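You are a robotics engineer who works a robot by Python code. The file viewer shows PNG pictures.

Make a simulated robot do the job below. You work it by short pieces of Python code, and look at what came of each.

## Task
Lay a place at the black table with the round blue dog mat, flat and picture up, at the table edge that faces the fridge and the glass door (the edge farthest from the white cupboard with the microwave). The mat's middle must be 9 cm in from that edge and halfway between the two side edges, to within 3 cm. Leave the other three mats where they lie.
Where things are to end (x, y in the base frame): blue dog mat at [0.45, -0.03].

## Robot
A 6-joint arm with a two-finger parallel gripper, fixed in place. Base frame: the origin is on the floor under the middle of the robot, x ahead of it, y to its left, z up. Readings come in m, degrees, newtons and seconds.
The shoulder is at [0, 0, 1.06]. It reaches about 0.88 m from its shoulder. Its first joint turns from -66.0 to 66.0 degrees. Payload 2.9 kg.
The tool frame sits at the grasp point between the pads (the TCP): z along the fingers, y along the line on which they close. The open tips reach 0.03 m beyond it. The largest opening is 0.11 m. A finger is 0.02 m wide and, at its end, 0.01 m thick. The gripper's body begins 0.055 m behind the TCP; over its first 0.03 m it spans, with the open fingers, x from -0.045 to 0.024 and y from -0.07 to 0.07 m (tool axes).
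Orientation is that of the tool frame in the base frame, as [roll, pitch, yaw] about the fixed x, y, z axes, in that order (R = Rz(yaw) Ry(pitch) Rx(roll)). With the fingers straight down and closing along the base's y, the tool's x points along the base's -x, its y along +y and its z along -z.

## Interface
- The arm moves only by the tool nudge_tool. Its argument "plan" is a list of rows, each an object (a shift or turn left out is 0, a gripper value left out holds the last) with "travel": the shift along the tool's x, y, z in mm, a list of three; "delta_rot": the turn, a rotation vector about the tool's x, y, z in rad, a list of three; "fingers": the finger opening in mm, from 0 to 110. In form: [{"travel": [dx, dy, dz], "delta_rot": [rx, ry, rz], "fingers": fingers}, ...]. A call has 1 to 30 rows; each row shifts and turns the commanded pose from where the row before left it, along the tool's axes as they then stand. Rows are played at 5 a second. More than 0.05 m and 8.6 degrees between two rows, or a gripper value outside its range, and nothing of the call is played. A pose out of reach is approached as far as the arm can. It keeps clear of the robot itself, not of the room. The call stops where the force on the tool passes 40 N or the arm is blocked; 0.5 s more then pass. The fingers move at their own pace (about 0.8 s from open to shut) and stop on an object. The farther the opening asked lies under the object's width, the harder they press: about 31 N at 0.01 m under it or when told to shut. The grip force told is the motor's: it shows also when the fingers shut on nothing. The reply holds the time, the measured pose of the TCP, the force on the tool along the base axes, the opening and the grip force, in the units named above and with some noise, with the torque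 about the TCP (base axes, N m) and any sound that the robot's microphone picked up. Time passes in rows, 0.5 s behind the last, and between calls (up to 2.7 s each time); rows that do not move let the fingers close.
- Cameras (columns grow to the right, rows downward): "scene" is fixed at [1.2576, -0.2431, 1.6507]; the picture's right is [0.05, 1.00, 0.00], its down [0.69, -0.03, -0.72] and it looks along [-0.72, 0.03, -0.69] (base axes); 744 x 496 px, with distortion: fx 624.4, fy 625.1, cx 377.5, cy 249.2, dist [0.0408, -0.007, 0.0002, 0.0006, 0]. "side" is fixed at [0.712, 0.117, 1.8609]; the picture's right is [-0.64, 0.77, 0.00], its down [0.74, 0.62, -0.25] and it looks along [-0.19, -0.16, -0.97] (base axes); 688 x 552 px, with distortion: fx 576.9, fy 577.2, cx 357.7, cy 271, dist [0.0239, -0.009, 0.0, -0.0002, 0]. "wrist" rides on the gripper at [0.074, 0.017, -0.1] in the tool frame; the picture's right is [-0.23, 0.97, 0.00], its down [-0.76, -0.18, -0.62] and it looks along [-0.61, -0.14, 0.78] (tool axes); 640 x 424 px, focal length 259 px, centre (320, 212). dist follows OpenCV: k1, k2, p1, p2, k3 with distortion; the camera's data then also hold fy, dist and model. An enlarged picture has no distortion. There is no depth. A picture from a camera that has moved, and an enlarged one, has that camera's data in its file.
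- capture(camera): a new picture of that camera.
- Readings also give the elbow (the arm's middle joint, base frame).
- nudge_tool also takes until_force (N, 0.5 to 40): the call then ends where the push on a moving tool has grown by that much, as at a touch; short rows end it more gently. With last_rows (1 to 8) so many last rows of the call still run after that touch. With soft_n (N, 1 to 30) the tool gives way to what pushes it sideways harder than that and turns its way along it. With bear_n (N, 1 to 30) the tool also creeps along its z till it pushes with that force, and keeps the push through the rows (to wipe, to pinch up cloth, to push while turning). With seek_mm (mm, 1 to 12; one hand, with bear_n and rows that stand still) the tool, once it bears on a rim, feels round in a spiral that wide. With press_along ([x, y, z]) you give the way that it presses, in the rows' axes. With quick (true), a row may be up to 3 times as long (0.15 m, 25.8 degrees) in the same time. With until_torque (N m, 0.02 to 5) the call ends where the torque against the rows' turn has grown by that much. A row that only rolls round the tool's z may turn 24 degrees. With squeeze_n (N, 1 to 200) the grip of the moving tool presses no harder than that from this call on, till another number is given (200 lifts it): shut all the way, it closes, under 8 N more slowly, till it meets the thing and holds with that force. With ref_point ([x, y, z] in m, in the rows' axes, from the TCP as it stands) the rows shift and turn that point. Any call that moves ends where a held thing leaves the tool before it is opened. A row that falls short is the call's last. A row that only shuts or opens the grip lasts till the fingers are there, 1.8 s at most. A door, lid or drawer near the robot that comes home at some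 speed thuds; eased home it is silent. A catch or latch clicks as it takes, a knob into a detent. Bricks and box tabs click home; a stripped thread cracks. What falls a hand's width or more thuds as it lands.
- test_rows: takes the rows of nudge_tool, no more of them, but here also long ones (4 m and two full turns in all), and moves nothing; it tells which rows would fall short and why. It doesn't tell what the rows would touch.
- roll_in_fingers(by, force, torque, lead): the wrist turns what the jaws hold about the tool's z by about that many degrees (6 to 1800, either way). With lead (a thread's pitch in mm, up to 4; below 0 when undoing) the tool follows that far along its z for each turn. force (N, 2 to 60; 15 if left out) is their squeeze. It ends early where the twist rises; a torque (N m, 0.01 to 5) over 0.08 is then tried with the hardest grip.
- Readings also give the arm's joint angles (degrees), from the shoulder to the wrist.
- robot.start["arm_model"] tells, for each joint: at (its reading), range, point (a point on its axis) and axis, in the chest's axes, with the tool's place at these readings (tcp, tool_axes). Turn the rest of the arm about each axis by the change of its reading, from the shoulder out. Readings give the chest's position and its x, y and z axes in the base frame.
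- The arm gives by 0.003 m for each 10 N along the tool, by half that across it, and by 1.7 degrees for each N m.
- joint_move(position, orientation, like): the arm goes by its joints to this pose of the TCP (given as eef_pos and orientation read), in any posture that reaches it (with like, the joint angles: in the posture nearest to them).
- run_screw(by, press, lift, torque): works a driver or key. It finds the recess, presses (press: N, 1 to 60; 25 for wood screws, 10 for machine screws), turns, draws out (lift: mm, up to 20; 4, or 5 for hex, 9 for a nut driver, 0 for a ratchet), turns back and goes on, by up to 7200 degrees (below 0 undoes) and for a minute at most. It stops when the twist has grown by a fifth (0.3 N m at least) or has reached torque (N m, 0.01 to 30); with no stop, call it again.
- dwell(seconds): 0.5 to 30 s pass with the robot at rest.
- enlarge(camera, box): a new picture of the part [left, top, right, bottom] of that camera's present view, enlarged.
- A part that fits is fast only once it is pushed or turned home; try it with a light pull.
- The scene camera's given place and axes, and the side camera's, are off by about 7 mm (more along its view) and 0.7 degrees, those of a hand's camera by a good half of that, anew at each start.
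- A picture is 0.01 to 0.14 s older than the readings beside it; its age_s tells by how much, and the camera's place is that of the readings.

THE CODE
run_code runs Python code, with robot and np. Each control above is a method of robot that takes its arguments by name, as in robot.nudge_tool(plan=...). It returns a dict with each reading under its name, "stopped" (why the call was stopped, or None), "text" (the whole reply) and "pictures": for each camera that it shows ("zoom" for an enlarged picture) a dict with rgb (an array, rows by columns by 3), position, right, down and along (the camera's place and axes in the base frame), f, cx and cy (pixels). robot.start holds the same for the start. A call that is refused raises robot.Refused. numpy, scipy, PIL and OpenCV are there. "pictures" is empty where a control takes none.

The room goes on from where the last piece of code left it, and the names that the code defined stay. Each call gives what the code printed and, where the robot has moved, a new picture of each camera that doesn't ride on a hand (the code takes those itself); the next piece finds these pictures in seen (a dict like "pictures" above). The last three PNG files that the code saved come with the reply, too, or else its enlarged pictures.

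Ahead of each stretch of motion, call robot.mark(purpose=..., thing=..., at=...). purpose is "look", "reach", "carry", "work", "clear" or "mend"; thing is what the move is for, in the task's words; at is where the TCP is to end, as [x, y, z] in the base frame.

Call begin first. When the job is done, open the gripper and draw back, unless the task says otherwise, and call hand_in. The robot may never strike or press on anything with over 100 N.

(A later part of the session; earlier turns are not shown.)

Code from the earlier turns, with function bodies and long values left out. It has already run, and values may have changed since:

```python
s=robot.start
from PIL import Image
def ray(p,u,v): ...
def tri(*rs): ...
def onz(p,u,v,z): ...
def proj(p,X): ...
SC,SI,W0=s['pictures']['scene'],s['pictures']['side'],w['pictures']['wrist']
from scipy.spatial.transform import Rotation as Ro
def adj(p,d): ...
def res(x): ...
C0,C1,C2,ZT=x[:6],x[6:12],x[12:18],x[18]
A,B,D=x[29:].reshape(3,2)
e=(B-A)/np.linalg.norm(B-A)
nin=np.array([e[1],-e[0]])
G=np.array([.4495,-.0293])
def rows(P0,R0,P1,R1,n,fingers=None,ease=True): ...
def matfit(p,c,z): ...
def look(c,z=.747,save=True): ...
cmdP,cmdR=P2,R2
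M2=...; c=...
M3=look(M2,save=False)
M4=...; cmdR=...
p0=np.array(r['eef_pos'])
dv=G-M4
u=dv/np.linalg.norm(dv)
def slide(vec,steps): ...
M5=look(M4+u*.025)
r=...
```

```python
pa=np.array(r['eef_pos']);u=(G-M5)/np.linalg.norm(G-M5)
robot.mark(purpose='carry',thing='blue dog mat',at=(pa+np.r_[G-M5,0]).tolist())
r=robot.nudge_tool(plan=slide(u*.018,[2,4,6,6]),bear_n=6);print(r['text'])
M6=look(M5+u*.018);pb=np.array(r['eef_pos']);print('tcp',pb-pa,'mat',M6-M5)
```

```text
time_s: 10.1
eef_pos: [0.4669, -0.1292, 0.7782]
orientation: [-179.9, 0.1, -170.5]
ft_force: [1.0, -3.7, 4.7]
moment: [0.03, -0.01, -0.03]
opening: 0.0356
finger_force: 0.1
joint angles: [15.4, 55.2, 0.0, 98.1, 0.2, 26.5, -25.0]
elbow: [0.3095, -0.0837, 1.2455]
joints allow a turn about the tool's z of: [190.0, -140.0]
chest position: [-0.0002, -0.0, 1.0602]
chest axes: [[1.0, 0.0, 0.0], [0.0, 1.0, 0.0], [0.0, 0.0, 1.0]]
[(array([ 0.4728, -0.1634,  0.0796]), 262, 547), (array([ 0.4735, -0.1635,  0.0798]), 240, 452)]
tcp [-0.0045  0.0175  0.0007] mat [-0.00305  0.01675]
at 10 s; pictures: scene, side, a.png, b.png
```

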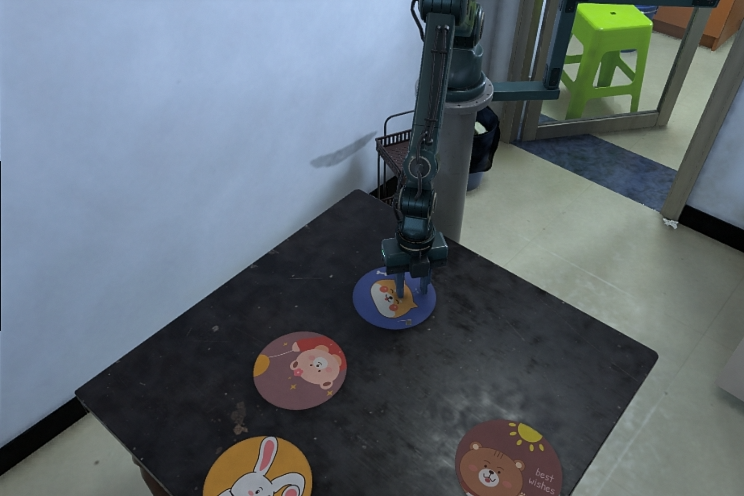

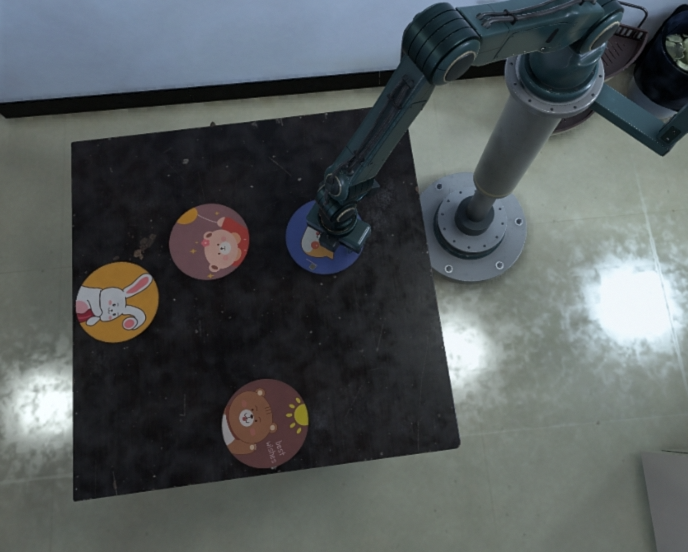

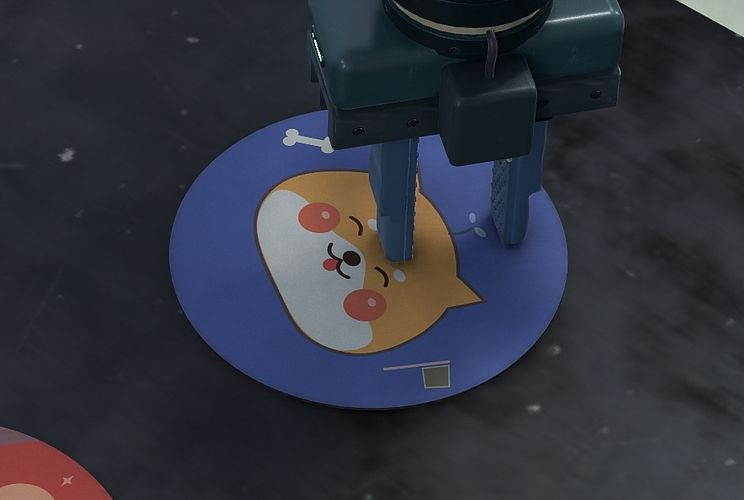

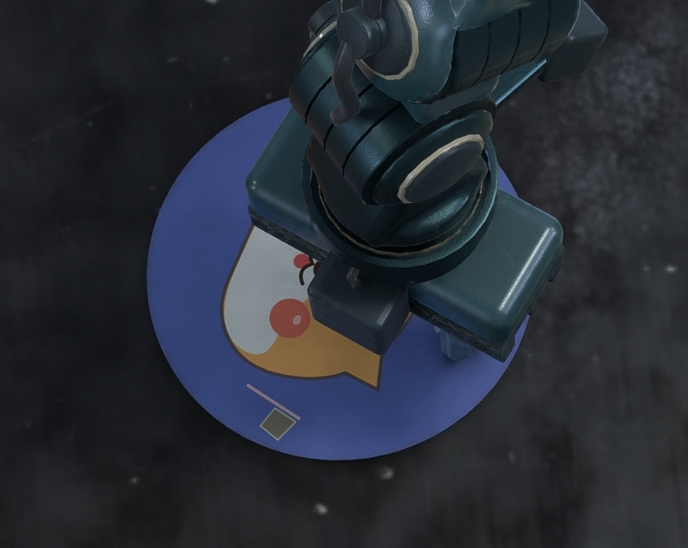

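```python
robot.mark(purpose='carry',thing='blue dog mat',at=(pb+np.r_[G-M6,0]).tolist())
r=robot.nudge_tool(plan=slide((G-M6)*1.01,[3,6]+[8]*15+[5,2]),bear_n=6);print(r['text'])
M7=look(G);pc=np.array(r['eef_pos']);print('tcp',pc-pb,'mat',M7-M6,'err',M7-G)
```

```text
time_s: 14.3
eef_pos: [0.4429, 0.0069, 0.7779]
orientation: [-180.0, 0.0, -170.5]
ft_force: [0.9, -2.6, 6.3]
moment: [-0.06, 0.02, 0.03]
opening: 0.0356
finger_force: 0.0
joint angles: [-1.0, 52.2, 0.0, 107.5, 0.1, 20.4, -8.6]
elbow: [0.3102, 0.0048, 1.2594]
joints allow a turn about the tool's z of: [180.0, -160.0]
chest position: [-0.0003, -0.0001, 1.0602]
chest axes: [[1.0, 0.0, 0.0001], [0.0, 1.0, 0.0001], [-0.0001, -0.0001, 1.0]]
[(array([ 0.45  , -0.0281,  0.0796]), 265, 507), (array([ 0.4503, -0.0278,  0.0799]), 250, 457)]
tcp [-0.024   0.1361 -0.0003] mat [-0.023   0.1355] err [0.00065 0.00135]
at 14 s; pictures: scene, side, a.png, b.png
```

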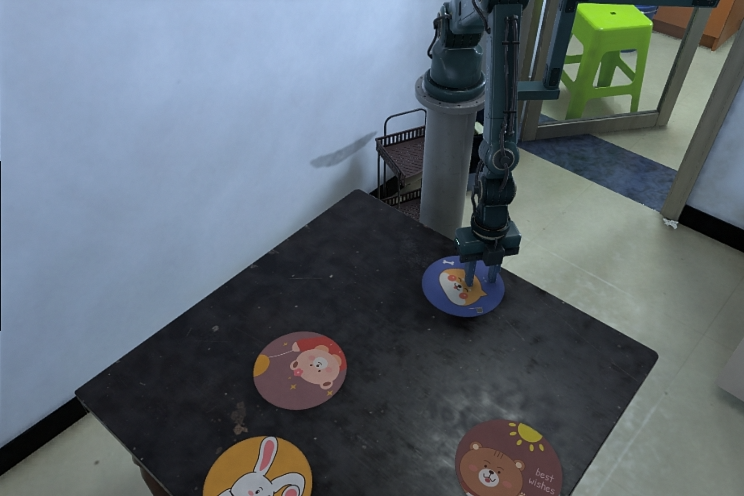

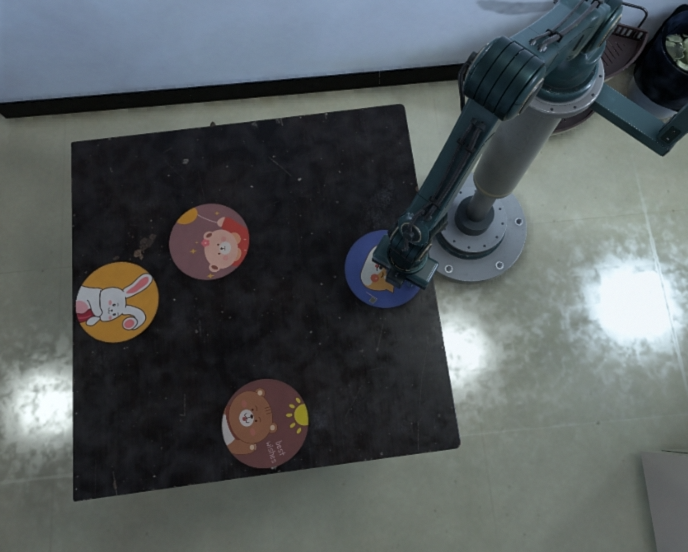

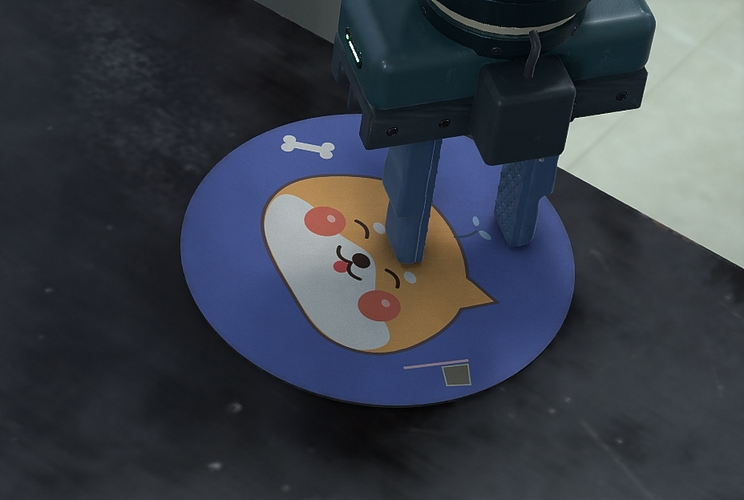

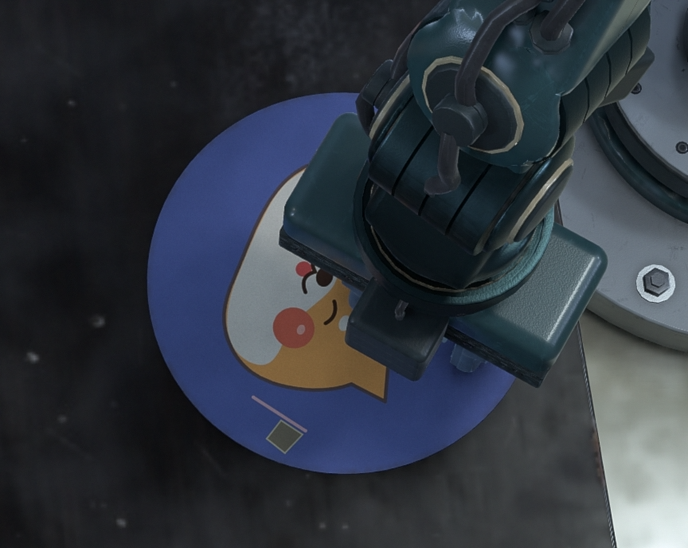

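```python
Pe=pc+[0,0,.17]
pl=rows(pc,cmdR,Pe,cmdR,8)
for q in pl[2:]:q['fingers']=110
robot.mark(purpose='clear',thing='blue dog mat',at=Pe.tolist())
r=robot.nudge_tool(plan=pl);print(r['text'])
M8=look(G,save=False)
r=robot.dwell(seconds=1.0);print(r['opening'])
M9=look(G)
print('mat',M9,'drift',M9-M8,'in from edge',(M9-A)@nin,'off middle',(M9-(A+B)/2)@e)
Image.fromarray(robot.capture(camera='wrist')['pictures']['wrist']['rgb']).save('c.png')
```

```text
time_s: 16.3
eef_pos: [0.4423, 0.0075, 0.9468]
orientation: [179.9, 0.1, -170.4]
ft_force: [-0.4, -0.2, -0.4]
moment: [0.03, -0.02, 0.03]
opening: 0.1099
finger_force: 0.1
joint angles: [-1.0, 30.6, 0.0, 107.4, 0.0, 41.8, -8.6]
elbow: [0.2128, 0.0056, 1.3627]
joints allow a turn about the tool's z of: [180.0, -160.0]
chest position: [-0.0002, -0.0, 1.0602]
chest axes: [[1.0, 0.0, 0.0], [0.0, 1.0, 0.0], [0.0, 0.0, 1.0]]
[(array([ 0.4497, -0.0265,  0.0797]), 327, 327), (array([ 0.45  , -0.0262,  0.08  ]), 268, 575)]
0.1099
[(array([ 0.4497, -0.0265,  0.0797]), 327, 327), (array([ 0.45  , -0.0262,  0.08  ]), 267, 574)]
mat [ 0.44985 -0.02635] drift [0. 0.] in from edge 0.08954264926806386 off middle 0.0021204324666977163
at 17 s; pictures: scene, side, a.png, b.png, c.png
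```

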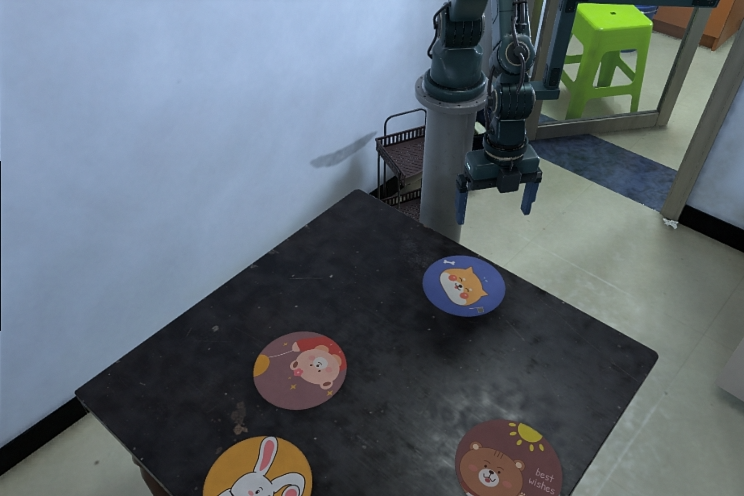

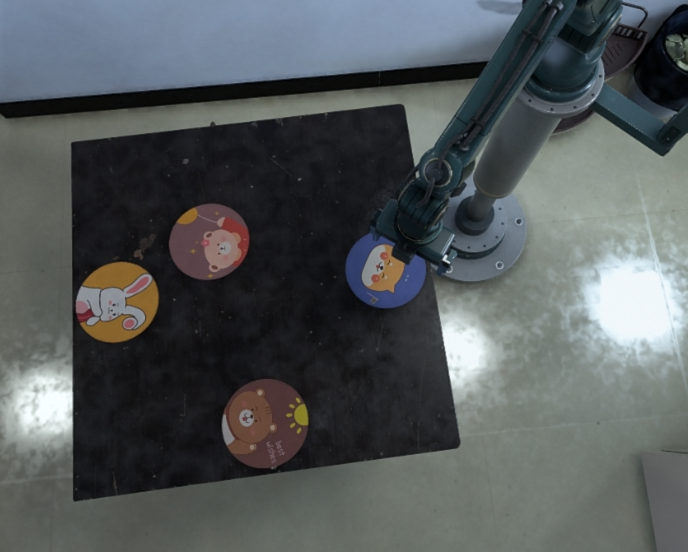

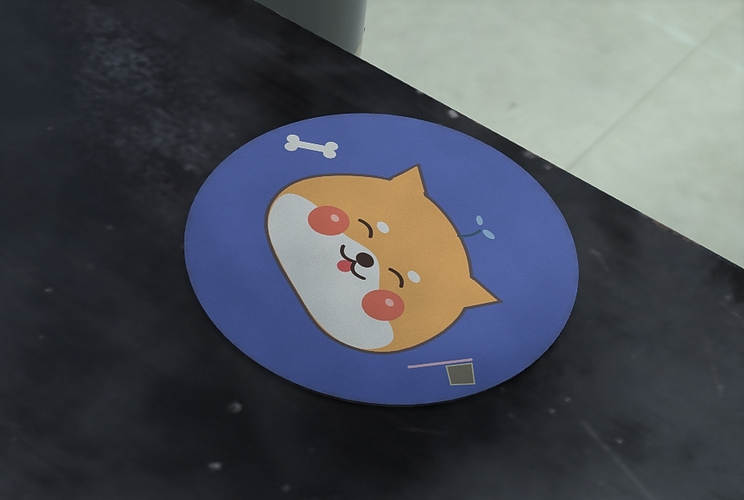

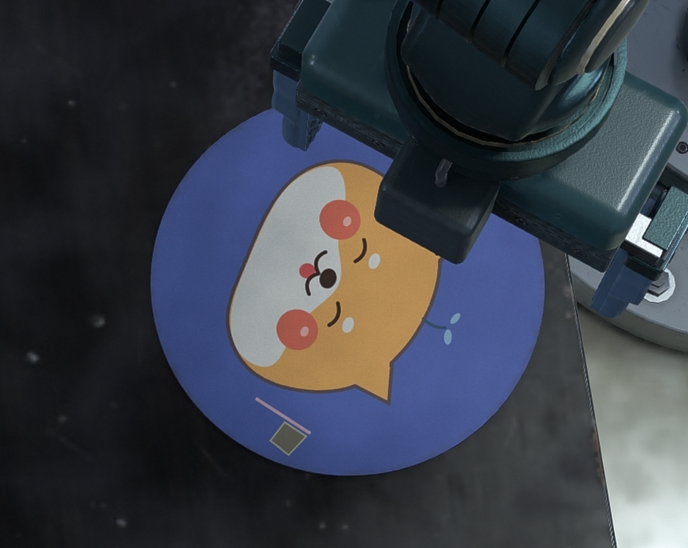

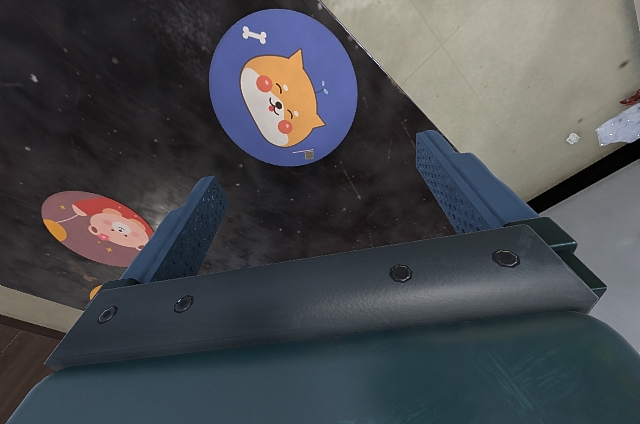

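Request:
hand_in()

```text
Handed in.
```

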